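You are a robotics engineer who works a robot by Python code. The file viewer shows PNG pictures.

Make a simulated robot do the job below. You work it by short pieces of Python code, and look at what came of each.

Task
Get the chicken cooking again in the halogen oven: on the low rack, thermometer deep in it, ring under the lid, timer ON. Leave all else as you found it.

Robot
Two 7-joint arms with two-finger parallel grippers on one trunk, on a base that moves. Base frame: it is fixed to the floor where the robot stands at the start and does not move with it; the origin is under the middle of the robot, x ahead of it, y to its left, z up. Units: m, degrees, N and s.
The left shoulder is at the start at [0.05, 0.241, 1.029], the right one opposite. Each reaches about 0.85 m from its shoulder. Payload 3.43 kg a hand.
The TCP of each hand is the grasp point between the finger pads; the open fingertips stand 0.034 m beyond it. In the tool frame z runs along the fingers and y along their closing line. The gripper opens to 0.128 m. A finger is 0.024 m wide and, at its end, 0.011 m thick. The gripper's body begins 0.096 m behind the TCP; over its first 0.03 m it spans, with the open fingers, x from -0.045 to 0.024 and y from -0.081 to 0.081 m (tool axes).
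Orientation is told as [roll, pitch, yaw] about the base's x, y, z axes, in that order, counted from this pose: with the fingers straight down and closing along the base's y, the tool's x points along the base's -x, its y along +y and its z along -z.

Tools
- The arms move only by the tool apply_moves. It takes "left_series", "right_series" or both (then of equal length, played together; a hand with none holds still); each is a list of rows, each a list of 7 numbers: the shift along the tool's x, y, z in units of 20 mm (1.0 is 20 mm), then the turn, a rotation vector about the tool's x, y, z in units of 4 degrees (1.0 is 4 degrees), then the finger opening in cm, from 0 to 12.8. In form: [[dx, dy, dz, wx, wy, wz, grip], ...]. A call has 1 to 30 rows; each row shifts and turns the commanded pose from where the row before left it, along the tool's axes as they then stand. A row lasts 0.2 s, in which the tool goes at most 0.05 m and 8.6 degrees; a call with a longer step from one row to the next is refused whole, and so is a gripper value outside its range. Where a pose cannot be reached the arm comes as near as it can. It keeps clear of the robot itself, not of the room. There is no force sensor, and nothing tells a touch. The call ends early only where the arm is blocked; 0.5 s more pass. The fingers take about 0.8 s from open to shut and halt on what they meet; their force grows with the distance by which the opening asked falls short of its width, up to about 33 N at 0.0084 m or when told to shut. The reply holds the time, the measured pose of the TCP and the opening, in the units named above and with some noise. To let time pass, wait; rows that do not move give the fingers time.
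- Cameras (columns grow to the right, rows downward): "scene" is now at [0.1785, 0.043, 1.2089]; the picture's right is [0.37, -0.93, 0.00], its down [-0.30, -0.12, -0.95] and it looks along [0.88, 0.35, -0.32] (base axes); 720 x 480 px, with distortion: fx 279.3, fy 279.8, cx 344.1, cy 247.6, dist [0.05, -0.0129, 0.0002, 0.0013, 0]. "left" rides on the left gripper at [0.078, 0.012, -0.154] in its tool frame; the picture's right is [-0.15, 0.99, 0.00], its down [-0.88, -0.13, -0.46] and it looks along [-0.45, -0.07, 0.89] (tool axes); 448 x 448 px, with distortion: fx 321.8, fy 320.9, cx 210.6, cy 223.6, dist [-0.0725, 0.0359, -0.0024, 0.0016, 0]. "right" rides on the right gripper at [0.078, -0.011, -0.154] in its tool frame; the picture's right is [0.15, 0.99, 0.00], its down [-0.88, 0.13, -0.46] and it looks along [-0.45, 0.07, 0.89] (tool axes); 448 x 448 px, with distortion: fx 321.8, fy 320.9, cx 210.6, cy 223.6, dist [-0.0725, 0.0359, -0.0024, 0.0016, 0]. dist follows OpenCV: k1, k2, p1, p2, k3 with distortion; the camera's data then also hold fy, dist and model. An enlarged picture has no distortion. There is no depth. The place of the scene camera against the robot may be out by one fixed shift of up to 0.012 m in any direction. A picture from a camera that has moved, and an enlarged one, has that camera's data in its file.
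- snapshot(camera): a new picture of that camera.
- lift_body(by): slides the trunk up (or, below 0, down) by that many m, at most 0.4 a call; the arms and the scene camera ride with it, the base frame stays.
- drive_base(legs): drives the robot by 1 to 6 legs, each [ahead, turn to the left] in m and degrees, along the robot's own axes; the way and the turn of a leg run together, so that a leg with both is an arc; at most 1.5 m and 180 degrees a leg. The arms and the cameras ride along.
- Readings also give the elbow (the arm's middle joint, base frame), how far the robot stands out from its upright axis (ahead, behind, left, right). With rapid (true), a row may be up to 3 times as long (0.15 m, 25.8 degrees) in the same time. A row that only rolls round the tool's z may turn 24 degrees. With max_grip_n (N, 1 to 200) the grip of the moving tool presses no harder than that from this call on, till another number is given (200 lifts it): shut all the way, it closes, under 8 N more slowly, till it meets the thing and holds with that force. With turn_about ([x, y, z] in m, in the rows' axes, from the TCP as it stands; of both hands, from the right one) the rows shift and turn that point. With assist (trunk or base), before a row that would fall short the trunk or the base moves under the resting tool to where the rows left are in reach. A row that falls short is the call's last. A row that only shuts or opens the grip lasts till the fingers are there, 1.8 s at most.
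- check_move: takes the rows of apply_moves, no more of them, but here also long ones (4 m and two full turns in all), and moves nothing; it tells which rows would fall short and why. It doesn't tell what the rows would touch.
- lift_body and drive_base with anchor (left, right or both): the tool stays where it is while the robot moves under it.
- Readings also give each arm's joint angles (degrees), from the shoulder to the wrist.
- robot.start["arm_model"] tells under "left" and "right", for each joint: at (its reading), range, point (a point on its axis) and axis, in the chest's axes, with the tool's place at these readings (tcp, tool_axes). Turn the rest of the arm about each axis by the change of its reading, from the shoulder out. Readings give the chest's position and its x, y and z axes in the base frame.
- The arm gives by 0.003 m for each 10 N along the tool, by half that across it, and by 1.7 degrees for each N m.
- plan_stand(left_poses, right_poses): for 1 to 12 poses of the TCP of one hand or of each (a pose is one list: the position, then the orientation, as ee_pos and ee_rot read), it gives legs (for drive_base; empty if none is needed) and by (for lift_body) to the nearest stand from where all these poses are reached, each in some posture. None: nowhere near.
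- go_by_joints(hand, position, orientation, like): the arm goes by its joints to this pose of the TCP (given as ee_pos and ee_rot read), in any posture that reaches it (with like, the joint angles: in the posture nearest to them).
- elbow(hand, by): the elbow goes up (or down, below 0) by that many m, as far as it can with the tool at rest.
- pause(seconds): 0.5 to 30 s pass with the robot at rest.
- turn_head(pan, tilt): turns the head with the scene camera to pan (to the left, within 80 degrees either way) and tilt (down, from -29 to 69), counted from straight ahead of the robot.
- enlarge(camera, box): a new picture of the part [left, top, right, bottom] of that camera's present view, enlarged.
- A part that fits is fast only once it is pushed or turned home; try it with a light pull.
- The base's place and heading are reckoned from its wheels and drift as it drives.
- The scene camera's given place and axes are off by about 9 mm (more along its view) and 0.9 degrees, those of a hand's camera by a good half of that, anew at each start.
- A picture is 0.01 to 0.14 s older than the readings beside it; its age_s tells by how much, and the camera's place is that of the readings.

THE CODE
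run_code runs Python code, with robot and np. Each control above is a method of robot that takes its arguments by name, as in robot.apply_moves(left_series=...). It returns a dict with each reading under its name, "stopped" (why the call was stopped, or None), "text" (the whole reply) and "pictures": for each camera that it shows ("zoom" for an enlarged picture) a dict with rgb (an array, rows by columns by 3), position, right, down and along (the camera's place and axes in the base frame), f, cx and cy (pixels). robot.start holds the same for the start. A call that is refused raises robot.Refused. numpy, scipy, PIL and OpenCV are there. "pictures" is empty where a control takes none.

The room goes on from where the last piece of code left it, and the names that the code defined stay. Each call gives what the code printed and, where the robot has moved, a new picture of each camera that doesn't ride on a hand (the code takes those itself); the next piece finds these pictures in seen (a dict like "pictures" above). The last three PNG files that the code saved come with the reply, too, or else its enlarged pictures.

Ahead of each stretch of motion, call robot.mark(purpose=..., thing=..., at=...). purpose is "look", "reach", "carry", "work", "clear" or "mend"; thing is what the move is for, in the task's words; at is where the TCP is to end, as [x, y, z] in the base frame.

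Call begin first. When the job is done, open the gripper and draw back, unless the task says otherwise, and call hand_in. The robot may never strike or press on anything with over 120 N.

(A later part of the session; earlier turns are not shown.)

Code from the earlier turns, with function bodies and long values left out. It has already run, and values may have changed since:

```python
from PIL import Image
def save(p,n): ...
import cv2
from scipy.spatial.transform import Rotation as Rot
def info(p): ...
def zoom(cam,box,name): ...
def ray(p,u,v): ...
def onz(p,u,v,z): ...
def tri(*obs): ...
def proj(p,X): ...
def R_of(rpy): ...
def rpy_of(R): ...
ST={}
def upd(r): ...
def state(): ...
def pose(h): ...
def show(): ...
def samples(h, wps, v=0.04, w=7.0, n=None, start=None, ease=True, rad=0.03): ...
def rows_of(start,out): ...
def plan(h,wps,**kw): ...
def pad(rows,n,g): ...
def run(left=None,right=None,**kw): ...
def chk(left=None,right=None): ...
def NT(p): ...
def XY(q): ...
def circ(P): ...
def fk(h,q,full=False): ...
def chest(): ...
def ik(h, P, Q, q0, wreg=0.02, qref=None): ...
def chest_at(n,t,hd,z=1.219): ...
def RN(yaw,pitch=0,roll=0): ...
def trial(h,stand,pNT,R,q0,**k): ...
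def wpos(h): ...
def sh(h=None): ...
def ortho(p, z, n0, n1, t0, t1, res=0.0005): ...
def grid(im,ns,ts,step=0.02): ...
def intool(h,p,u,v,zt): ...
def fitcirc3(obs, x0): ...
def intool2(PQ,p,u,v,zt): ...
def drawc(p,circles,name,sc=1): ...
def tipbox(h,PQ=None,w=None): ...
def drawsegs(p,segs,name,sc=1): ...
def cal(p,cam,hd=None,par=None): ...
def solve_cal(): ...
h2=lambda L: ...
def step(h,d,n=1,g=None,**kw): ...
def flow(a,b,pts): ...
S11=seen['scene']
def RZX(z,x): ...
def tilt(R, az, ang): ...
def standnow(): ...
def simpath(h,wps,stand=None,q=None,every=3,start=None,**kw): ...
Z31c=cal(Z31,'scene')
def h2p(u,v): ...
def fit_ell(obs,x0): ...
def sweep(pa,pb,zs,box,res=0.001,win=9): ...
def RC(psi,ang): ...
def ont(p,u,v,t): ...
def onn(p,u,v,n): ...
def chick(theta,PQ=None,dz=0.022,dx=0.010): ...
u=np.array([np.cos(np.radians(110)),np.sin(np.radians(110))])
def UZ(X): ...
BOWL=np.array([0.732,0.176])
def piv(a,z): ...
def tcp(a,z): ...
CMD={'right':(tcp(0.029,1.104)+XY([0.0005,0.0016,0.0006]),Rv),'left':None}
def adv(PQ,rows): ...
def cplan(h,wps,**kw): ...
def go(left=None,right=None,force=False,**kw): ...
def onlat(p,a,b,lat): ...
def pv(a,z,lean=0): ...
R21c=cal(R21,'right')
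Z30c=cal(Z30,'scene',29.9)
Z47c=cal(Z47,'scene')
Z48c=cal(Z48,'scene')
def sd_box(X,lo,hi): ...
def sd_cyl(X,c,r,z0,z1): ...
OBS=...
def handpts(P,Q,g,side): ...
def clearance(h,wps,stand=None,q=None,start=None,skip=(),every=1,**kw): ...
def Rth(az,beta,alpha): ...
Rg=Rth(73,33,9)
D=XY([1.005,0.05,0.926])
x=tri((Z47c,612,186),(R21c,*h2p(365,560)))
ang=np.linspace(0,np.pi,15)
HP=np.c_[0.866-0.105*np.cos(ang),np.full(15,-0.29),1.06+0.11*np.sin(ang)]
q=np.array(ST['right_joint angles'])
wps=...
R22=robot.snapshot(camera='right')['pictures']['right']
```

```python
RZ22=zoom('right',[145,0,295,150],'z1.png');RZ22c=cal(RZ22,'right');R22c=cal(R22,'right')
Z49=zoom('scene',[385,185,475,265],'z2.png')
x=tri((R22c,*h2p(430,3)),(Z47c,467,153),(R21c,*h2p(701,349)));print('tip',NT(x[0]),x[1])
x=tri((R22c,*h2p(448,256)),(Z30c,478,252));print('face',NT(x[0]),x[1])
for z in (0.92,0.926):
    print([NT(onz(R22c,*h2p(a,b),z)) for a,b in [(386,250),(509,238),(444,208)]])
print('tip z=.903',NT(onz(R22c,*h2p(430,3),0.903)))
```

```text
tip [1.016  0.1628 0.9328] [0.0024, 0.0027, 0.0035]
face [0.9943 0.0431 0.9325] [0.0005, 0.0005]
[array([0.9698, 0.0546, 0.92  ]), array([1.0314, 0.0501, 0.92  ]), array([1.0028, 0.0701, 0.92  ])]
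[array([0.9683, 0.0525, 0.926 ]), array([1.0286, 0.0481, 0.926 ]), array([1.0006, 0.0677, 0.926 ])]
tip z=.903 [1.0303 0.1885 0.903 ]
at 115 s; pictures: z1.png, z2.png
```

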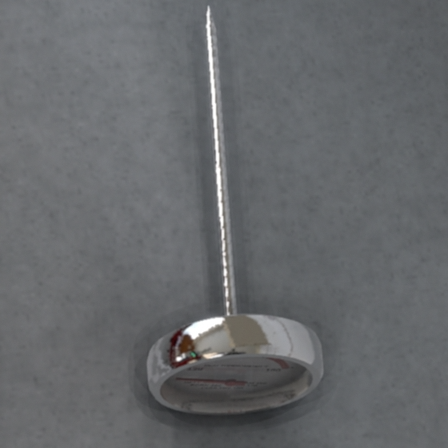

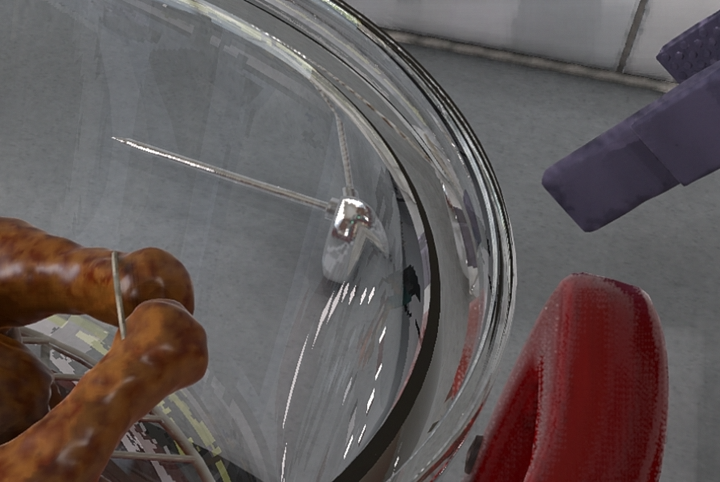

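```python
def Rth(az,beta,alpha):
    R=tilt(RN(az+180),az,beta);a=XY([np.cos(np.radians(az)),np.sin(np.radians(az)),0]);return Rot.from_rotvec(a*np.radians(-alpha)).as_matrix()@R
Rg=Rth(79.7,35,9);print(NT(Rg[:,0]),NT(Rg[:,1]),NT(Rg[:,2]))
D=XY([0.9957,0.051,0.931])
wps=[(D-Rg[:,2]*0.085,Rg,7.6),(D-Rg[:,2]*0.02,Rg,7.6)]
q=np.array(ST['right_joint angles'])
clearance('right',wps,v=0.025);print()
clearance('right',wps,q=q+[15,0,-12,0,-12,0,0],v=0.025)
```

```text
[0.0582 0.822  0.5665] [ 0.9718 -0.1766  0.1564] [ 0.2286  0.5414 -0.8091]
0 [ 0.941 -0.034  1.048] q [ 89  52 -83  78 -85  62 -26] e0.000 el [ 0.65 -0.35  1.21] hand cupboard 0.035 arm lidhandle 0.036
1 [ 0.952 -0.022  1.033] q [ 87  49 -82  72 -83  61 -33] e0.000 el [ 0.66 -0.34  1.21] hand cupboard 0.046 arm lidhandle 0.025
2 [ 0.963 -0.01   1.018] q [ 85  46 -82  66 -81  60 -40] e0.000 el [ 0.67 -0.32  1.2 ] hand handleR 0.052 arm lidhandle 0.018
3 [0.974 0.003 1.003] q [ 83  41 -80  59 -79  60 -48] e0.000 el [ 0.67 -0.3   1.19] hand handleR 0.059 arm lidhandle 0.016
4 [0.98  0.015 0.985] q [ 81  38 -80  54 -78  59 -50] e0.000 el [ 0.68 -0.28  1.18] hand counter 0.046 arm lidhandle 0.013
5 [0.986 0.027 0.967] q [ 80  35 -80  50 -78  57 -52] e0.000 el [ 0.68 -0.26  1.17] hand counter 0.028 arm lidhandle 0.015
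6 [0.989 0.036 0.954] q [ 79  32 -80  46 -78  57 -54] e0.000 el [ 0.68 -0.25  1.17] hand counter 0.014 arm lidhandle 0.020
7 [0.991 0.04  0.947] q [ 78  31 -80  44 -78  56 -55] e0.000 el [ 0.68 -0.24  1.16] hand counter 0.008 arm lidhandle 0.024

0 [ 0.941 -0.034  1.048] q [ 94  53 -91  78 -81  59 -27] e0.000 el [ 0.65 -0.35  1.23] hand cupboard 0.035 arm lidhandle 0.044
1 [ 0.952 -0.022  1.033] q [ 91  49 -90  72 -79  58 -33] e0.000 el [ 0.66 -0.34  1.22] hand cupboard 0.046 arm lidhandle 0.032
2 [ 0.963 -0.01   1.018] q [ 89  46 -89  66 -76  57 -41] e0.000 el [ 0.67 -0.32  1.21] hand handleR 0.052 arm lidhandle 0.023
3 [0.974 0.003 1.003] q [ 86  42 -88  59 -74  57 -48] e0.000 el [ 0.67 -0.3   1.2 ] hand handleR 0.059 arm lidhandle 0.020
4 [0.98  0.015 0.985] q [ 85  38 -87  54 -73  56 -51] e0.000 el [ 0.68 -0.28  1.19] hand counter 0.046 arm lidhandle 0.018
5 [0.986 0.027 0.967] q [ 83  35 -87  50 -73  55 -53] e0.000 el [ 0.68 -0.26  1.18] hand counter 0.028 arm lidhandle 0.018
6 [0.989 0.036 0.954] q [ 81  32 -87  46 -72  54 -55] e0.000 el [ 0.68 -0.25  1.18] hand counter 0.014 arm lidhandle 0.023
7 [0.991 0.04  0.947] q [ 81  31 -87  44 -72  54 -56] e0.000 el [ 0.68 -0.24  1.17] hand counter 0.008 arm lidhandle 0.026
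at 115 s; pictures: none, as the robot has not moved
```

```python
upd(robot.elbow(hand='right',by=0.05));sh('right')
wps=[(D-Rg[:,2]*0.085,Rg,7.6),(D-Rg[:,2]*0.07,Rg,7.6)]
clearance('right',wps,v=0.025)
go(None,cplan('right',wps,v=0.025))
R23=robot.snapshot(camera='right')['pictures']['right']
RZ23=zoom('right',[110,0,330,220],'z1.png');RZ23c=cal(RZ23,'right')
a=XY([np.cos(np.radians(79.7)),np.sin(np.radians(79.7)),0]);b=XY([np.sin(np.radians(79.7)),-np.cos(np.radians(79.7)),0])
def dial(D,a,r=0.0295):
    b=np.cross(a,[0,0,1.]);b/=np.linalg.norm(b);c=np.cross(b,a)
    return [[D+a*s+r*(b*np.cos(t)+c*np.sin(t)) for t in np.linspace(0,2*np.pi,40)] for s in(-0.008,0.008)]+[[D,D+a*0.114]]
drawsegs(RZ23c,dial(D,a),'z1.png',2)
```

```text
right NT [ 0.9349 -0.0399  1.0542] rot [9.0, 32.8, -90.0] grip 0.0696 q [106.5, 52.6, -109.7, 80.6, -73.0, 52.0, -24.7] elbow [ 0.6485 -0.3611  1.2677]
t 116.2 base NT [ 0.2389 -0.0088] 22.1 chest z 1.2188 out [0.688, 0.28, 0.419, 0.542] stopped None
0 [ 0.94  -0.034  1.048] q [ 105   52 -109   78  -71   51  -28] e0.000 el [ 0.65 -0.35  1.27] hand cupboard 0.035 arm lidhandle 0.057
1 [ 0.951 -0.023  1.034] q [ 101   49 -107   73  -69   51  -35] e0.000 el [ 0.66 -0.34  1.26] hand cupboard 0.045 arm lidhandle 0.050
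2 [ 0.962 -0.011  1.02 ] q [  98   46 -105   67  -66   51  -42] e0.000 el [ 0.67 -0.32  1.24] hand handleR 0.051 arm lidhandle 0.039
3 [0.972 0.    1.005] q [  94   42 -103   60  -63   52  -50] e0.000 el [ 0.67 -0.3   1.23] hand handleR 0.057 arm lidhandle 0.032
4 [0.978 0.009 0.994] q [  92   39 -102   56  -62   52  -53] e0.000 el [ 0.68 -0.29  1.22] hand counter 0.054 arm lidhandle 0.031
5 [0.98  0.013 0.988] q [  91   38 -102   55  -61   51  -54] e0.000 el [ 0.68 -0.28  1.22] hand counter 0.048 arm lidhandle 0.031
right NT [0.9794 0.014  0.9878] rot [10.8, 34.4, -77.0] grip 0.0757 q [90.9, 37.9, -101.1, 54.3, -61.7, 51.7, -53.6] elbow [ 0.6784 -0.2804  1.2206]
t 118.1 base NT [ 0.2389 -0.0088] 22.1 chest z 1.2187 out [0.755, 0.28, 0.419, 0.479] stopped None
   lag [-0.0003  0.0009  0.0002] [ 0.2 -0.1 -0.1]
at 118 s; pictures: scene, z1.png
```

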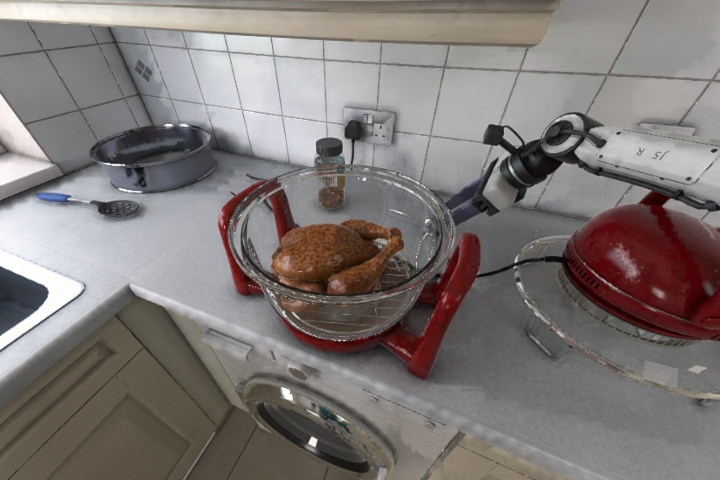

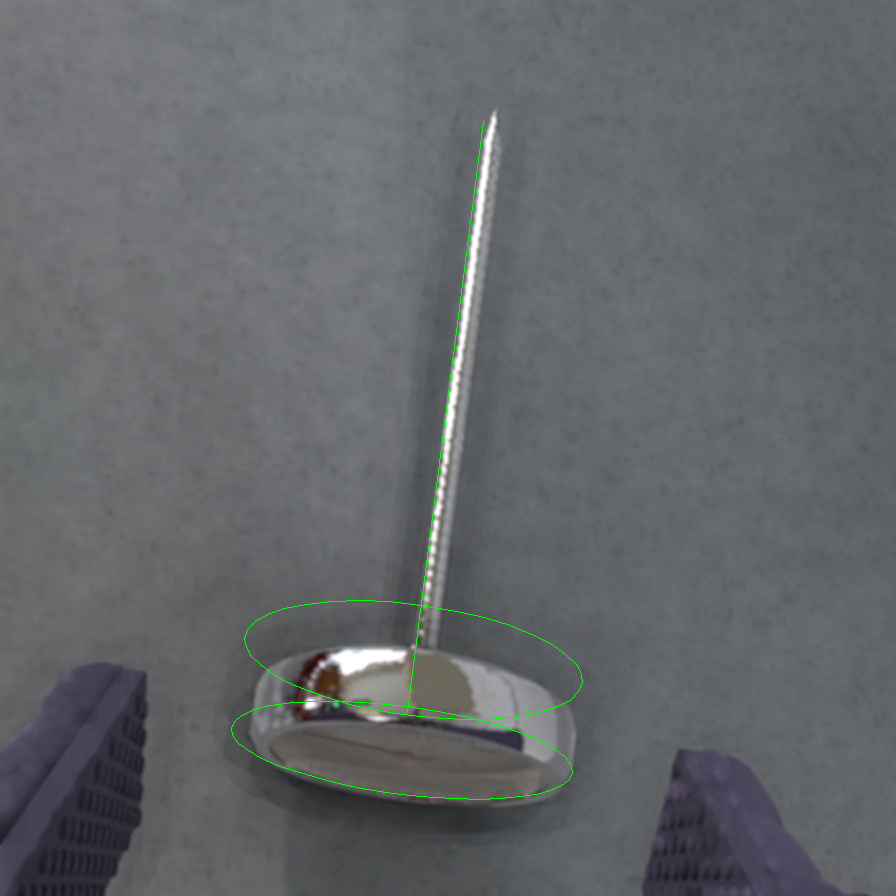

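```python
D=D-0.003*a+0.002*b+np.array([0,0,-0.0015])
go(None,cplan('right',[(D-Rg[:,2]*0.022,Rg,7.0)],v=0.014))
Ra=zoom('right',[110,0,330,260],'z1.png')
if np.linalg.norm(pose('right')[0]-CMD['right'][0])<0.003:
    go(None,[[0,0,0,0,0,0,0]],force=True,max_grip_n=30)
RZ24=zoom('right',[110,0,330,260],'z2.png')
```

```text
right NT [0.9906 0.0359 0.9505] rot [10.3, 34.5, -77.1] grip 0.0704 q [85.5, 30.6, -98.9, 42.9, -59.7, 51.4, -59.2] elbow [ 0.6845 -0.2395  1.1927]
t 119.5 base NT [ 0.2389 -0.0088] 22.1 chest z 1.2175 out [0.771, 0.28, 0.419, 0.442] stopped None
   lag [-0.0015  0.0002  0.0032] [ 0.6 -0.   0. ]
at 120 s; pictures: scene, z1.png, z2.png
```

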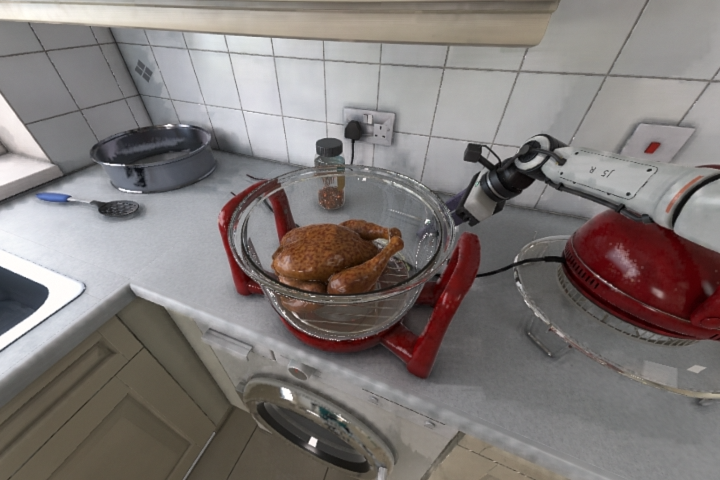

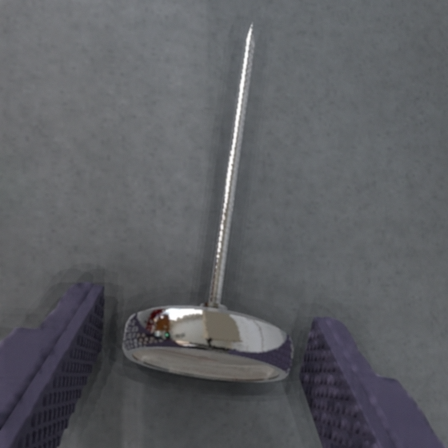

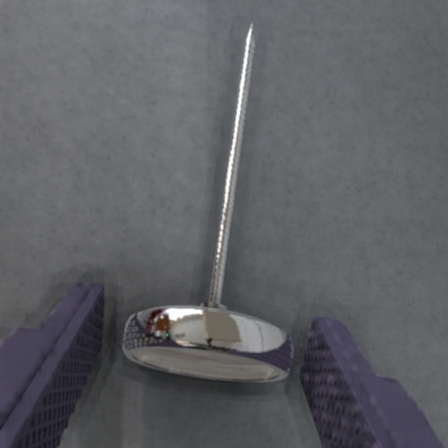

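```python
P,Q=CMD['right'];v=Q.T@np.array([0,0,0.0035])/0.02
go(None,[[*map(float,v),0,0,0,6.4],[0,0,0,0,0,0,0]],force=True,max_grip_n=33)
RZ24=zoom('right',[110,0,330,260],'z1.png')
if 0.048<ST['right_grip_width']<0.062:
    robot.mark(purpose='carry',thing='thermometer',at=XY([0.76,0.1,1.17]).tolist())
    P,Q=CMD['right']
    wps=[(P+XY([-0.004,-0.01,0.03]),Q,0,0.02),(XY([0.945,-0.05,1.06]),Q,0,0.035)]
    go(None,cplan('right',wps))
RZ25=zoom('right',[110,0,330,260],'z2.png')
Z50=zoom('scene',[400,120,560,260],'z3.png')
```

```text
right NT [0.9907 0.0353 0.9509] rot [10.6, 34.5, -77.1] grip 0.0522 q [85.8, 31.0, -99.3, 44.0, -60.3, 50.7, -58.2] elbow [ 0.6822 -0.2442  1.1963]
t 120.7 base NT [ 0.2389 -0.0088] 22.1 chest z 1.2196 out [0.764, 0.28, 0.419, 0.444] stopped None
   lag [-0.0014 -0.0005  0.0001] [ 0.3 -0.   0. ]
right NT [ 0.9449 -0.0473  1.0613] rot [10.6, 34.5, -77.1] grip 0.0522 q [101.9, 52.3, -103.1, 71.5, -63.7, 57.5, -47.6] elbow [ 0.6513 -0.3561  1.2597]
t 122.6 base NT [ 0.2389 -0.0088] 22.1 chest z 1.2184 out [0.689, 0.28, 0.419, 0.538] stopped None
   lag [-0.0001  0.0027  0.0013] [ 0.3 -0.   0. ]
at 123 s; pictures: scene, z1.png, z2.png, z3.png
```

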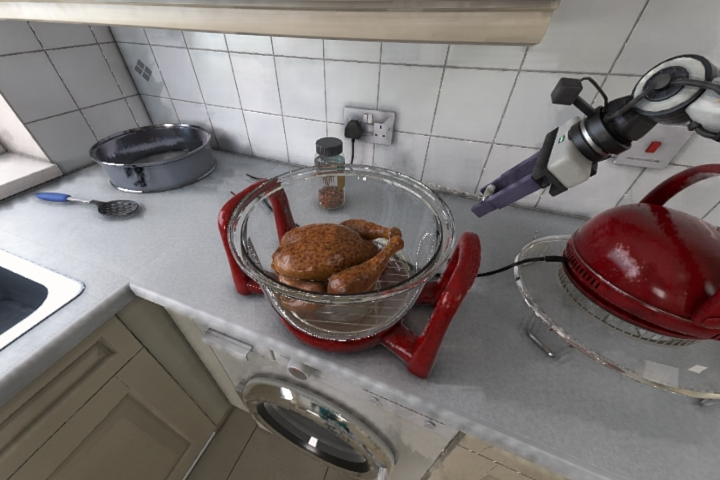

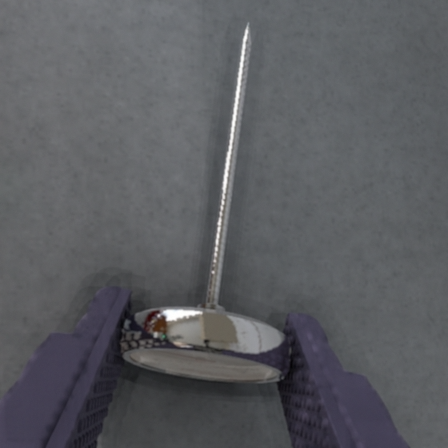

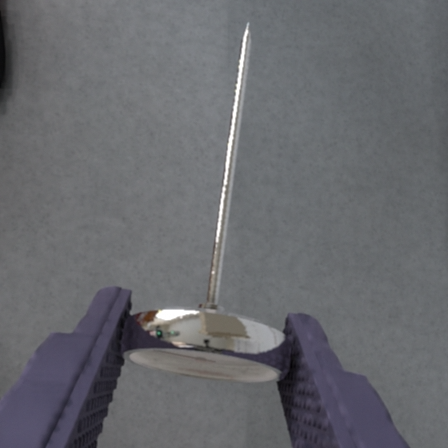

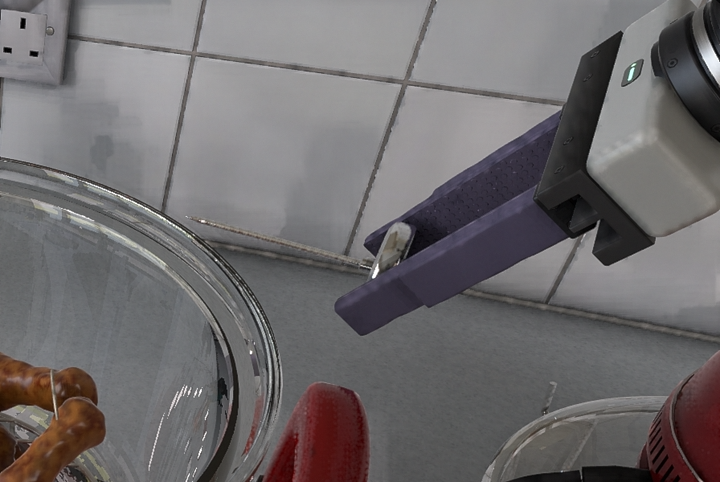

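```python
P,Q=pose('right');RZ25c=cal(RZ25,'right');Z50c=cal(Z50,'scene')
x=tri((RZ25c,248,23),(Z50c,186,217));TIP=Q.T@(x[0]-P);print(TIP,x[1])
x=tri((RZ25c,211,308),(Z50c,370,266));BAS=Q.T@(x[0]-P);print(BAS,x[1])
SD=(TIP-BAS)/np.linalg.norm(TIP-BAS);print(SD,np.linalg.norm(TIP-BAS),np.degrees(np.arccos(SD[2])))
bet=np.degrees(np.arcsin(SD[2]))
def Rins(az,dip): return tilt(RN(az+180),az,bet-dip)
Ri=Rins(108,41);sd=Ri@SD;print(NT(sd))
lat=np.array([u[1],-u[0]])
E=XY([*(BOWL+0.012*u+0.0*lat),1.051])
def attip(X,R): return X-R@TIP
wps=[(XY([0.87,-0.075,1.14]),Rth(82,30,6),0),(XY([0.775,-0.05,1.18]),Rth(92,20,2),0),(XY([0.755,0.03,1.185]),Rins(104,32),0),(attip(E-sd*0.03,Ri),Ri,0,0.025)]
clearance('right',wps)
st,out=samples('right',wps,start=CMD['right'])
for P_,Q_,g in out:
    t=NT(P_+Q_@TIP);print(np.round(t,3),'r %.3f'%np.linalg.norm(t[:2]-BOWL))
```

```text
[ 0.0963 -0.0005  0.0868] [0.0008, 0.0008]
[ 0.009  -0.0011  0.0246] [0.0024, 0.0024]
[0.8142 0.0059 0.5806] 0.10721860073482888 54.50824388289526
[-0.2276  0.7196 -0.6561]
0 [ 0.933 -0.054  1.073] q [ 104   54 -103   75  -65   59  -46] e0.000 el [ 0.64 -0.36  1.26] hand cupboard 0.037 arm lidhandle 0.056
1 [ 0.908 -0.062  1.099] q [ 108   57 -103   80  -66   64  -42] e0.000 el [ 0.63 -0.38  1.27] hand cupboard 0.034 arm lidhandle 0.080
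2 [ 0.884 -0.07   1.125] q [ 113   59 -103   84  -66   69  -39] e0.000 el [ 0.62 -0.39  1.28] hand cupboard 0.038 arm lidhandle 0.105
3 [ 0.856 -0.071  1.146] q [ 116   60 -103   88  -66   74  -36] e0.000 el [ 0.62 -0.39  1.29] hand cupboard 0.040 arm lidhandle 0.128
4 [ 0.823 -0.063  1.16 ] q [ 119   58 -102   91  -65   79  -33] e0.000 el [ 0.62 -0.39  1.3 ] hand cupknob 0.041 arm lidhandle 0.150
5 [ 0.79  -0.054  1.174] q [ 122   56 -102   94  -63   84  -31] e0.000 el [ 0.62 -0.38  1.31] hand cupknob 0.043 arm lidhandle 0.166
6 [ 0.772 -0.037  1.181] q [ 123   51 -102   93  -62   87  -29] e0.000 el [ 0.63 -0.36  1.33] hand cupboard 0.043 arm cupknob 0.145
7 [ 0.765 -0.011  1.182] q [ 123   44 -102   89  -62   90  -30] e0.000 el [ 0.64 -0.32  1.35] hand cupboard 0.016 arm cupknob 0.109
8 [0.759 0.014 1.184] q [ 123   36 -102   85  -61   94  -31] e0.000 el [ 0.64 -0.28  1.36] hand cupknob 0.006 arm cupknob 0.079
9 [0.756 0.038 1.182] q [ 122   29 -103   79  -62   97  -33] e0.000 el [ 0.65 -0.25  1.37] hand cupknob 0.007 arm cupknob 0.060
10 [0.759 0.059 1.175] q [ 121   23 -104   75  -63   98  -34] e0.000 el [ 0.65 -0.21  1.37] hand cupboard 0.015 arm cupknob 0.050
11 [0.761 0.075 1.169] q [ 120   18 -105   70  -64   99  -36] e0.000 el [ 0.65 -0.19  1.37] hand cupboard 0.016 arm cupknob 0.050
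12 [0.762 0.083 1.166] q [ 120   16 -105   68  -64   99  -36] e0.000 el [ 0.65 -0.17  1.37] hand cupboard 0.017 arm cupknob 0.053
[0.957 0.072 1.055] r 0.248
[0.931 0.064 1.078] r 0.228
[0.905 0.055 1.1  ] r 0.211
[0.873 0.054 1.116] r 0.186
[0.832 0.061 1.122] r 0.152
[0.791 0.067 1.128] r 0.124
[0.765 0.081 1.126] r 0.101
[0.751 0.1   1.117] r 0.078
[0.738 0.118 1.109] r 0.059
[0.731 0.134 1.099] r 0.042
[0.732 0.149 1.085] r 0.027
[0.734 0.161 1.075] r 0.016
[0.735 0.166 1.071] r 0.011
at 123 s; pictures: none, as the robot has not moved
```

```python
Ri=Rins(94,41);sd=Ri@SD
E=XY([*(BOWL+0.012*u-0.008*lat),1.051])
wps=[(XY([0.875,-0.08,1.155]),Rth(82,32,6),0),(XY([0.76,-0.065,1.18]),Rth(86,26,3),0),(XY([0.72,0.02,1.19]),Rins(90,28),0),(attip(E-sd*0.025,Ri),Ri,0,0.025)]
clearance('right',wps)
st,out=samples('right',wps,start=CMD['right'])
print([(round(np.linalg.norm(NT(P_+Q_@TIP)[:2]-BOWL),3),round((P_+Q_@TIP)[2],3)) for P_,Q_,g in out])
```

```text
0 [ 0.934 -0.055  1.075] q [ 104   54 -103   74  -64   59  -46] e0.000 el [ 0.64 -0.36  1.26] hand cupboard 0.037 arm lidhandle 0.057
1 [ 0.911 -0.064  1.106] q [ 109   57 -103   79  -65   64  -43] e0.000 el [ 0.63 -0.38  1.27] hand cupboard 0.039 arm lidhandle 0.081
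2 [ 0.889 -0.074  1.136] q [ 113   59 -102   82  -64   70  -40] e0.000 el [ 0.62 -0.39  1.28] hand cupboard 0.045 arm lidhandle 0.107
3 [ 0.861 -0.078  1.158] q [ 117   61 -102   87  -64   74  -37] e0.000 el [ 0.61 -0.4   1.29] hand cupboard 0.052 arm lidhandle 0.130
4 [ 0.823 -0.073  1.166] q [ 120   63 -101   94  -65   77  -31] e0.000 el [ 0.61 -0.41  1.29] hand cupknob 0.061 arm lidhandle 0.148
5 [ 0.785 -0.068  1.175] q [ 122   64 -101  100  -64   79  -26] e0.000 el [ 0.6  -0.41  1.3 ] hand handleR 0.068 arm lidhandle 0.167
6 [ 0.755 -0.054  1.181] q [ 125   61 -101  103  -63   82  -21] e0.000 el [ 0.6  -0.4   1.31] hand bowl 0.061 arm lidhandle 0.180
7 [ 0.741 -0.024  1.185] q [ 126   52 -101  100  -62   86  -17] e0.000 el [ 0.62 -0.36  1.34] hand bowl 0.049 arm cupknob 0.153
8 [0.726 0.006 1.188] q [ 126   42 -102   96  -60   90  -14] e0.000 el [ 0.63 -0.32  1.36] hand cupknob 0.034 arm cupknob 0.119
9 [0.722 0.032 1.184] q [ 125   33 -103   90  -60   93  -13] e0.000 el [ 0.64 -0.27  1.37] hand cupknob 0.030 arm cupknob 0.094
10 [0.725 0.054 1.174] q [ 124   26 -104   84  -61   95  -15] e0.000 el [ 0.64 -0.23  1.37] hand bowl 0.033 arm cupknob 0.078
11 [0.727 0.071 1.167] q [ 122   20 -105   79  -61   97  -16] e0.000 el [ 0.64 -0.2   1.37] hand bowl 0.025 arm cupknob 0.073
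12 [0.728 0.078 1.163] q [ 122   18 -105   76  -61   98  -17] e0.000 el [ 0.64 -0.19  1.37] hand bowl 0.022 arm cupknob 0.074
[(np.float64(0.249), np.float64(1.058)), (np.float64(0.232), np.float64(1.087)), (np.float64(0.216), np.float64(1.115)), (np.float64(0.195), np.float64(1.134)), (np.float64(0.163), np.float64(1.138)), (np.float64(0.136), np.float64(1.142)), (np.float64(0.112), np.float64(1.14)), (np.float64(0.084), np.float64(1.13)), (np.float64(0.059), np.float64(1.12)), (np.float64(0.042), np.float64(1.106)), (np.float64(0.028), np.float64(1.087)), (np.float64(0.019), np.float64(1.074)), (np.float64(0.015), np.float64(1.067))]
at 123 s; pictures: none, as the robot has not moved
```

```python
robot.mark(purpose='carry',thing='thermometer',at=attip(E-sd*0.025,Ri).tolist())
go(None,cplan('right',wps))
R26=robot.snapshot(camera='right')['pictures']['right'];R26c=cal(R26,'right')
Z51=zoom('scene',[250,150,450,320],'z1.png');Z51c=cal(Z51,'scene')
segs=[[E+sd*s for s in(0,0.02,0.04,0.06,0.075)],[E-XY([.005,0,0]),E+XY([.005,0,0])],[E+sd*0.075-XY([.005,0,0]),E+sd*0.075+XY([.005,0,0])]]
drawsegs(R26c,segs,'r.png',2);drawsegs(Z51c,segs,'z1.png')
```

```text
right NT [0.7267 0.0794 1.1634] rot [-0.1, -5.4, -68.6] grip 0.0522 q [122.4, 17.3, -106.0, 76.1, -60.5, 97.9, -17.2] elbow [ 0.6415 -0.186   1.3758]
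t 125.6 base NT [ 0.2389 -0.0088] 22.1 chest z 1.2179 out [0.559, 0.28, 0.419, 0.385] stopped None
   lag [-0.0015  0.001   0.0003] [ 0.1  0.1 -0.4]
at 126 s; pictures: scene, r.png, z1.png
```

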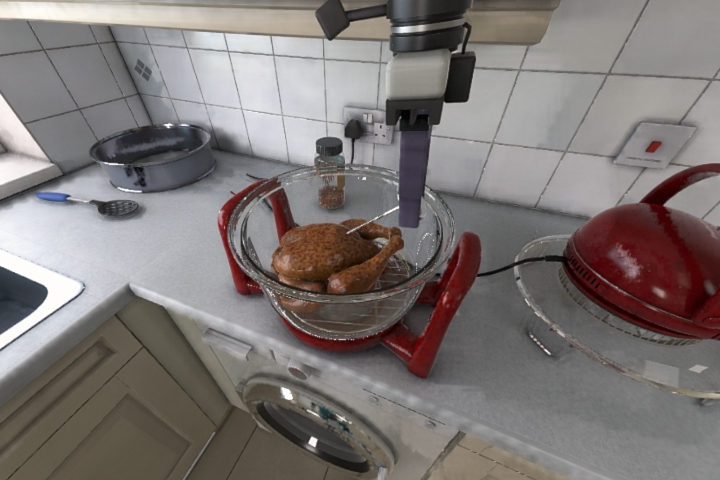

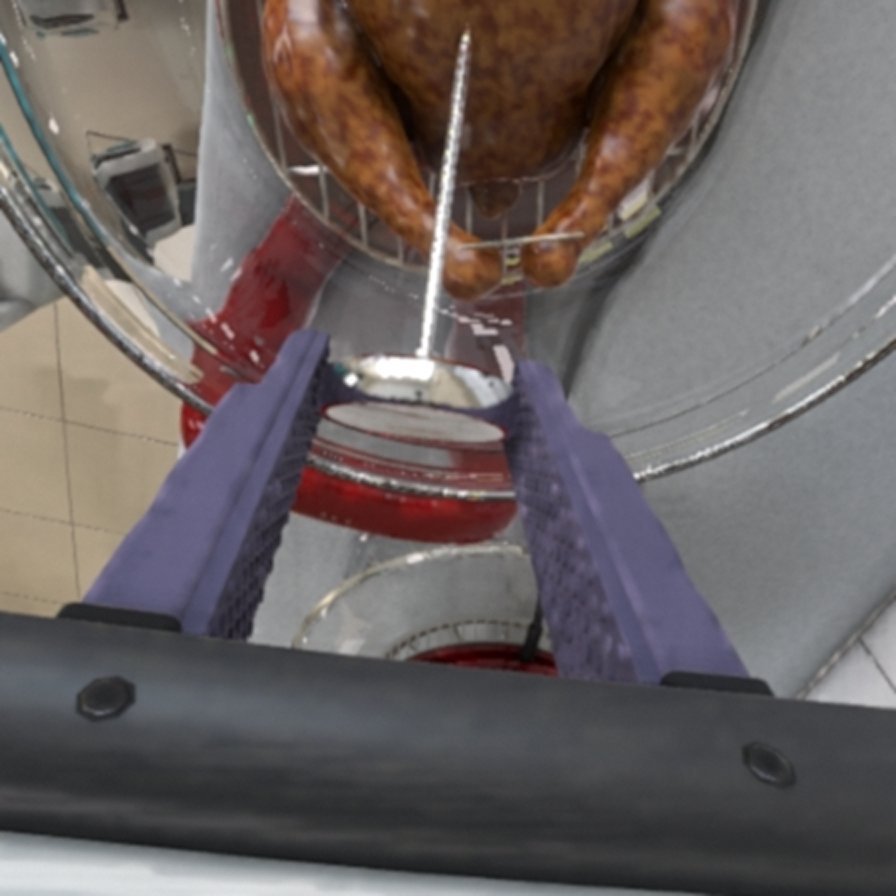

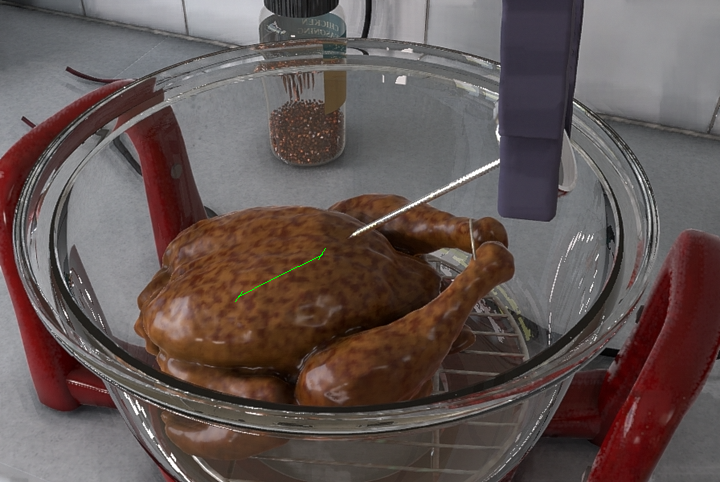

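```python
E=E+XY([0.003,0,0])
robot.mark(purpose='work',thing='thermometer into the chicken',at=attip(E+sd*0.078,Ri).tolist())
go(None,cplan('right',[(attip(E-sd*0.008,Ri),Ri,0,0.012),(attip(E+sd*0.025,Ri),Ri,0,0.007)]))
R27=robot.snapshot(camera='right')['pictures']['right'];Image.fromarray(R27['rgb']).resize((896,896),Image.BICUBIC).save('r.png')
Z52=zoom('scene',[250,150,450,320],'z1.png')
```

```text
right NT [0.7292 0.1155 1.1317] rot [0.0, -5.1, -68.6] grip 0.0523 q [118.1, 11.7, -106.5, 71.4, -62.1, 94.8, -16.6] elbow [ 0.6473 -0.1533  1.3568]
t 127.4 base NT [ 0.2389 -0.0088] 22.1 chest z 1.2179 out [0.574, 0.28, 0.419, 0.355] stopped None
   lag [ 0.0004 -0.0005  0.0014] [-0.   0.4 -0.4]
at 127 s; pictures: scene, r.png, z1.png
```

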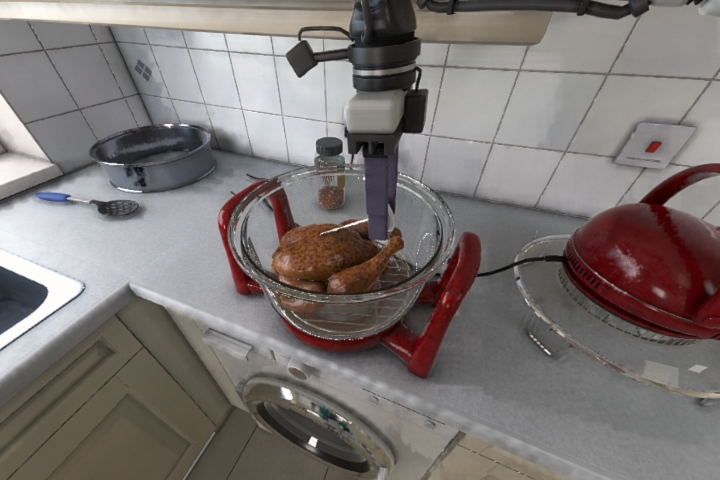

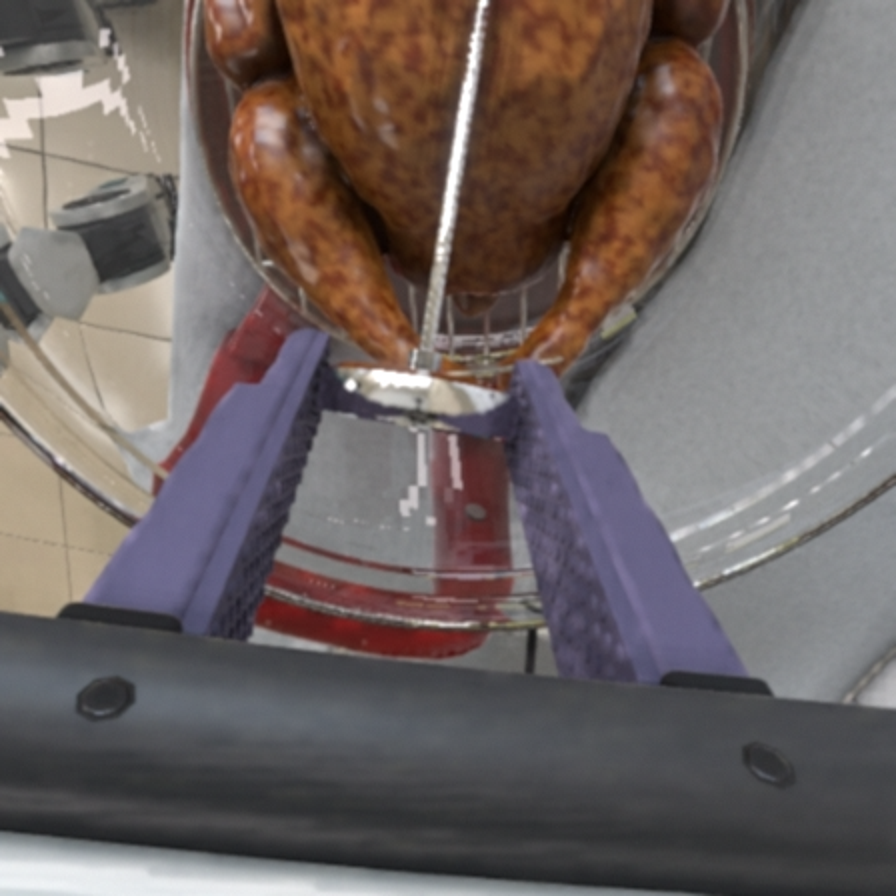

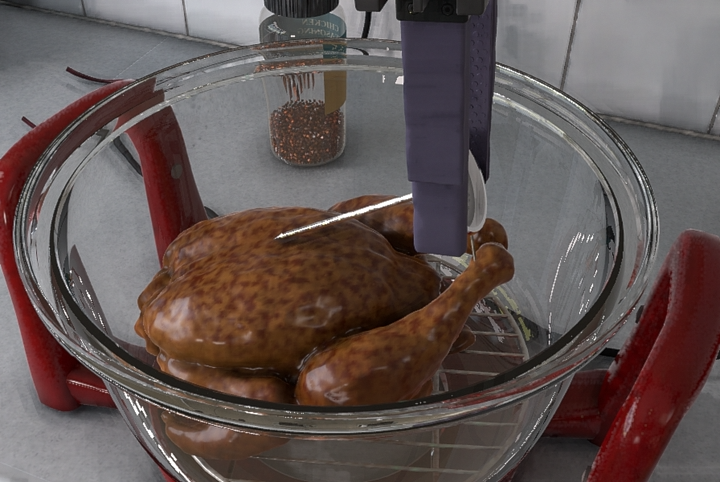

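```python
P,Q=pose('right');R27c=cal(R27,'right');Z52c=cal(Z52,'scene')
DC=np.array([0.0005,-0.001,0.0185])
o,d=ray(Z52c,276,238);o=Q.T@(o-P);d=Q.T@d;TIP2=o+d*(0.0-o[1])/d[1];print('tip',TIP2,np.linalg.norm(TIP2-DC),np.degrees(np.arctan2(*(TIP2-DC)[[0,2]])),'world',UZ(P+Q@TIP2))
print('old',np.linalg.norm(TIP-DC),np.degrees(np.arctan2(*(TIP-DC)[[0,2]])))
print('stem y',intool('right',R27c,*h2p(483,0),0.055))
def sweep2(pairs,zs,box,res=0.001,win=12):
    C=[]
    for z in zs:
        tot=0
        for pa,pb in pairs:
            a,ns,ts=ortho(pa,z,*box,res);b,_,_=ortho(pb,z,*box,res)
            a=a[...,0].astype(np.float32)-a[...,2];b=b[...,0].astype(np.float32)-b[...,2]
            bl=lambda x:cv2.GaussianBlur(x,(0,0),win/3)
            a-=bl(a);b-=bl(b);tot=tot+bl(a*b)/np.sqrt(bl(a*a)*bl(b*b)+1e-3)
        C.append(tot/len(pairs))
    C=np.array(C);return np.array(zs)[C.argmax(0)],C.max(0),ns,ts
H,Cf,ns,ts=sweep2([(R26c,R27c),(R27c,Z52c),(R21c,R27c)],np.arange(0.99,1.07,0.002),(0.65,0.81,0.10,0.28))
print('      ',np.arange(-0.04,0.041,0.01))
for uu in np.arange(0.05,-0.061,-0.01):
    row=[]
    for l in np.arange(-0.04,0.041,0.01):
        p=BOWL+uu*u+l*lat;i=int(round((ns[0]-p[0])/0.001));j=int(round((ts[0]-p[1])/0.001));row.append('%.3f'%H[i,j] if Cf[i,j]>0.4 else '  -  ')
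    print('%.2f'%uu,' '.join(row))
```

```text
tip [0.1055 0.     0.0698] 0.11686425963904121 63.93511590292701 world [0.0393 0.0033 1.0528]
old 0.11768839468829384 54.51496302577
stem y [0.0998 0.0001 0.055 ]
       [-0.04 -0.03 -0.02 -0.01  0.    0.01  0.02  0.03  0.04]
0.05   -     -     -     -     -     -     -     -     -  
0.04   -     -     -     -     -     -     -     -     -  
0.03   -   1.052   -     -     -     -     -     -     -  
0.02 1.050 1.052 1.054   -     -     -     -   1.052   -  
0.01 1.048   -     -     -     -     -     -   1.052   -  
-0.00 1.046   -     -     -     -   1.050 1.052   -     -  
-0.01 1.032 1.046   -     -   1.048 1.048 1.048   -   1.044
-0.02 1.030 1.036   -     -   1.044 1.044 1.040 1.038 1.032
-0.03 1.030 1.030   -     -   1.040 1.038 1.032 1.030 1.046
-0.04 1.034 1.036   -     -   1.032 1.030 1.026 1.022 1.046
-0.05 1.038 1.040   -     -   1.030 1.026 1.030 1.026 1.046
-0.06 1.048 1.046 1.050   -     -   1.042 1.032   -   1.046
at 127 s; pictures: none, as the robot has not moved
```

```python
TIP=np.array([0.1055,0.0002,0.0702]);SD=(TIP-DC)/np.linalg.norm(TIP-DC);bet=np.degrees(np.arcsin(SD[2]))
Ri=Rins(96,54);sd=Ri@SD;print(NT(sd))
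E=XY([*(BOWL-0.018*u+0.003*lat),1.045])
P,Q=CMD['right'];t0=P+Q@TIP
Rm=Rins(95,38)
wps=[(attip(t0+XY([0,-0.03,0.018]),Rm),Rm,0,0.025),(attip(E-sd*0.018,Ri),Ri,0,0.02)]
robot.mark(purpose='mend',thing='thermometer',at=attip(E-sd*0.018,Ri).tolist())
q=clearance('right',wps+[(attip(E+sd*0.075,Ri),Ri,0,0.02)],skip=('bowl',),w=5)
go(None,cplan('right',wps,w=5))
R28=robot.snapshot(camera='right')['pictures']['right'];R28c=cal(R28,'right')
Z53=zoom('scene',[250,150,450,320],'z1.png');Z53c=cal(Z53,'scene')
segs=[[E+sd*s for s in(0,0.02,0.04,0.06,0.075)],[E-XY([.005,0,0]),E+XY([.005,0,0])]]
drawsegs(R28c,segs,'r.png',2);drawsegs(Z53c,segs,'z1.png')
```

```text
[-0.0512  0.5856 -0.809 ]
0 [0.729 0.109 1.14 ] q [ 119   11 -107   70  -62   98  -17] e0.000 el [ 0.64 -0.15  1.36] hand cupboard 0.058 arm cupknob 0.084
1 [0.73  0.095 1.159] q [ 121    9 -108   68  -62  103  -20] e0.000 el [ 0.64 -0.14  1.37] hand cupboard 0.051 arm cupknob 0.089
2 [0.735 0.094 1.162] q [ 120    6 -109   62  -62  107  -22] e0.000 el [ 0.63 -0.12  1.37] hand cupboard 0.046 arm cupknob 0.093
3 [0.741 0.092 1.166] q [ 120    2 -111   57  -64  111  -25] e0.000 el [ 0.62 -0.1   1.37] hand cupboard 0.042 arm cupknob 0.098
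4 [0.747 0.09  1.17 ] q [ 122   -4 -120   51  -59  112  -31] e0.000 el [ 0.61 -0.08  1.37] hand cupboard 0.038 arm cupknob 0.109
5 [0.747 0.097 1.16 ] q [ 121   -7 -122   48  -59  112  -32] e0.000 el [ 0.61 -0.06  1.37] hand cupboard 0.041 arm cupboard 0.110
6 [0.746 0.109 1.144] q [ 119   -9 -122   46  -59  111  -31] e0.000 el [ 0.6  -0.05  1.35] hand cupboard 0.049 arm cupboard 0.111
7 [0.745 0.12  1.128] q [ 116  -11 -123   43  -59  111  -31] e0.000 el [ 0.6  -0.04  1.34] hand cupboard 0.060 arm cupboard 0.112
8 [0.744 0.131 1.113] q [ 114  -13 -123   40  -60  110  -32] e0.000 el [ 0.6  -0.03  1.33] hand cupboard 0.069 arm cupboard 0.114
9 [0.744 0.14  1.101] q [ 112  -15 -124   37  -60  110  -32] e0.000 el [ 0.6  -0.02  1.32] hand cupboard 0.071 arm cupboard 0.116
10 [0.743 0.144 1.096] q [ 111  -16 -124   36  -60  110  -32] e0.000 el [ 0.6  -0.01  1.31] hand cupboard 0.072 arm cupboard 0.117
right NT [0.7489 0.0896 1.1715] rot [-0.2, -27.9, -67.1] grip 0.0523 q [120.1, -4.9, -117.3, 48.1, -62.5, 115.1, -31.4] elbow [ 0.6113 -0.0728  1.3634]
t 129.3 base NT [ 0.2389 -0.0088] 22.1 chest z 1.2168 out [0.597, 0.28, 0.419, 0.296] stopped None
   lag [0.0009 0.0004 0.0007] [ 0.2 -0.1  0.1]
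at 129 s; pictures: scene, r.png, z1.png
```

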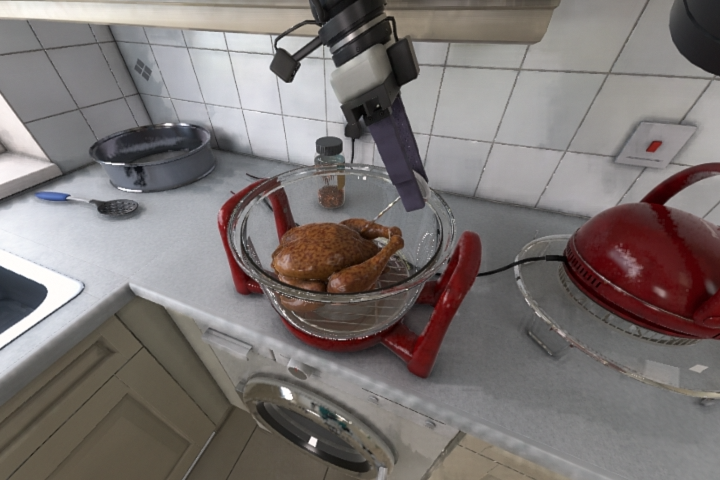

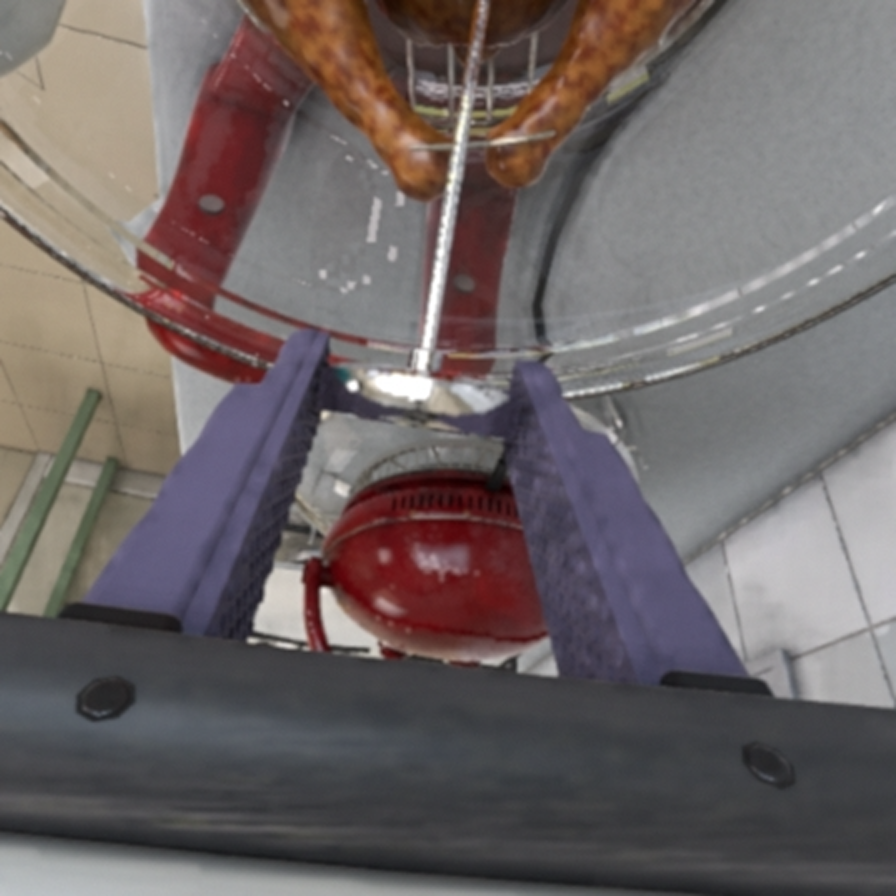

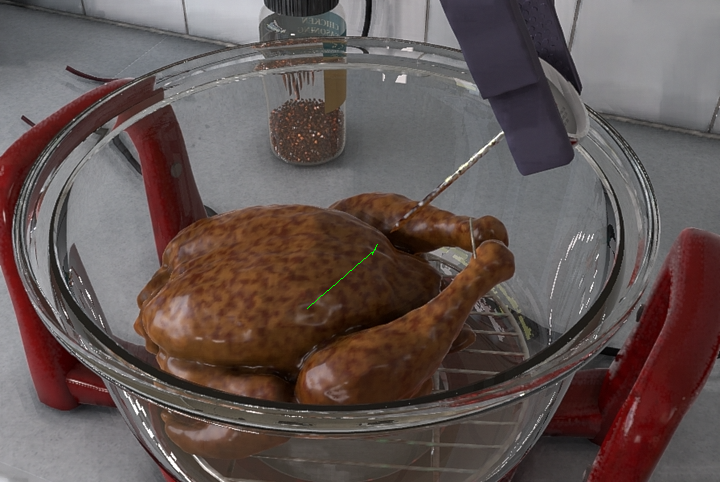

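```python
robot.mark(purpose='work',thing='thermometer into the chicken',at=attip(E+sd*0.075,Ri).tolist())
go(None,cplan('right',[(attip(E+sd*0.02,Ri),Ri,0,0.006)]))
R29=robot.snapshot(camera='right')['pictures']['right'];Image.fromarray(R29['rgb']).resize((896,896),Image.BICUBIC).save('r.png')
Z54=zoom('scene',[310,170,430,280],'z1.png')
```

```text
right NT [0.7459 0.1108 1.1419] rot [-0.1, -28.0, -67.1] grip 0.0523 q [116.2, -8.8, -117.7, 44.0, -63.5, 113.6, -30.7] elbow [ 0.6063 -0.0498  1.3416]
t 131.3 base NT [ 0.2389 -0.0088] 22.1 chest z 1.2167 out [0.602, 0.28, 0.419, 0.299] stopped None
   lag [-0.0002 -0.0008  0.0018] [ 0.1 -0.2  0.1]
at 131 s; pictures: scene, r.png, z1.png
```

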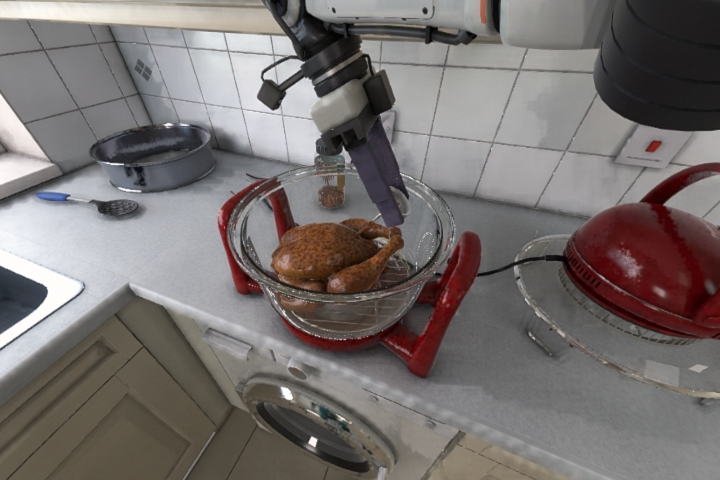

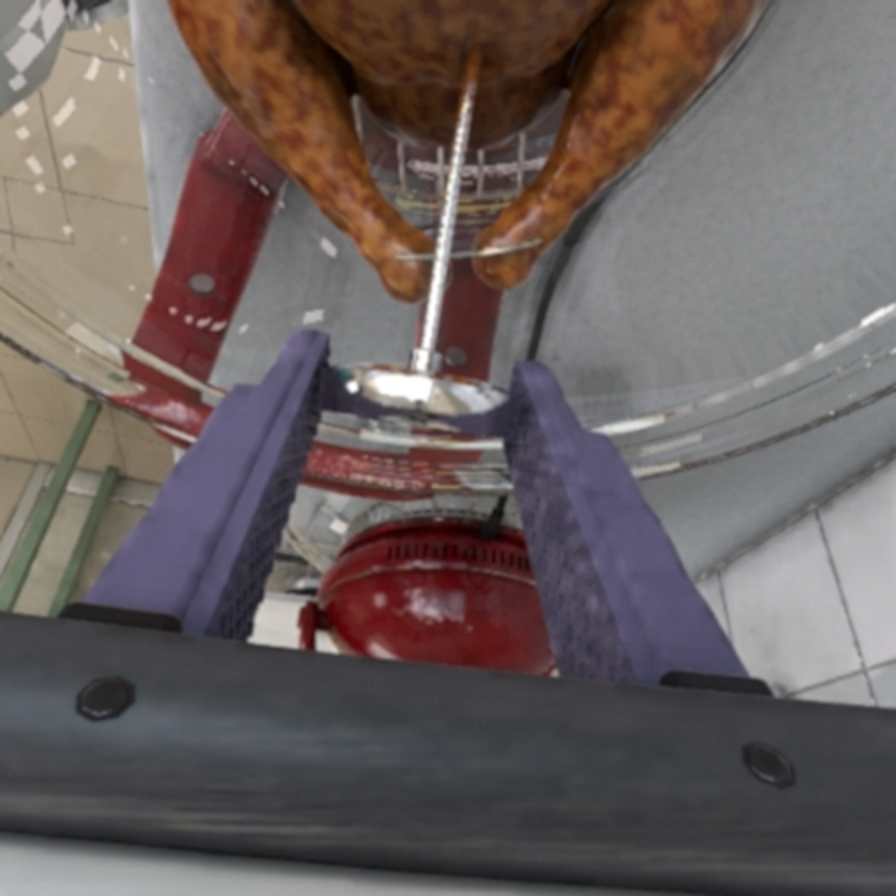

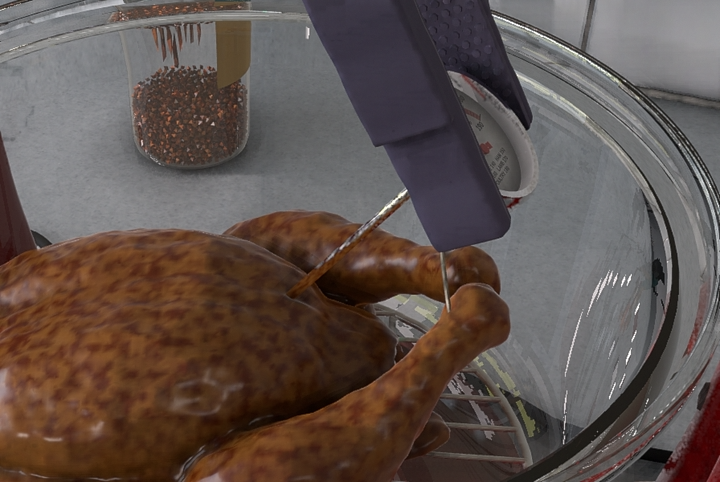

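```python
x=tri((cal(R29,'right'),*h2p(476,47)),(cal(Z54,'scene'),290,296));P,Q=pose('right');print('entry',UZ(x[0]),x[1],'depth',np.linalg.norm(P+Q@TIP-x[0]))
EN=x[0]
go(None,cplan('right',[(attip(E+sd*0.077,Ri),Ri,0,0.007)]))
P,Q=pose('right');print('depth',np.linalg.norm(P+Q@TIP-EN),'tip',UZ(P+Q@TIP),'dial',UZ(P+Q@DC))
R30=robot.snapshot(camera='right')['pictures']['right'];Image.fromarray(R30['rgb']).resize((896,896),Image.BICUBIC).save('r.png')
Z55=zoom('scene',[310,170,430,280],'z1.png')
```

```text
entry [-0.0164  0.0039  1.0447] [0.0001, 0.0001] depth 0.016795676429020502
right NT [0.7444 0.1325 1.1086] rot [0.9, -29.4, -68.2] grip 0.0521 q [110.1, -15.8, -119.7, 33.9, -66.3, 113.6, -32.2] elbow [ 0.5963 -0.017   1.31  ]
t 133.6 base NT [ 0.239  -0.0088] 22.1 chest z 1.2169 out [0.609, 0.28, 0.418, 0.306] stopped None
   lag [ 0.0012 -0.0124  0.0146] [-0.3 -1.6  1. ]
depth 0.05638422141191497 tip [0.01   0.013  0.9957] dial [-0.0533 -0.0062  1.0922]
at 134 s; pictures: scene, r.png, z1.png
```

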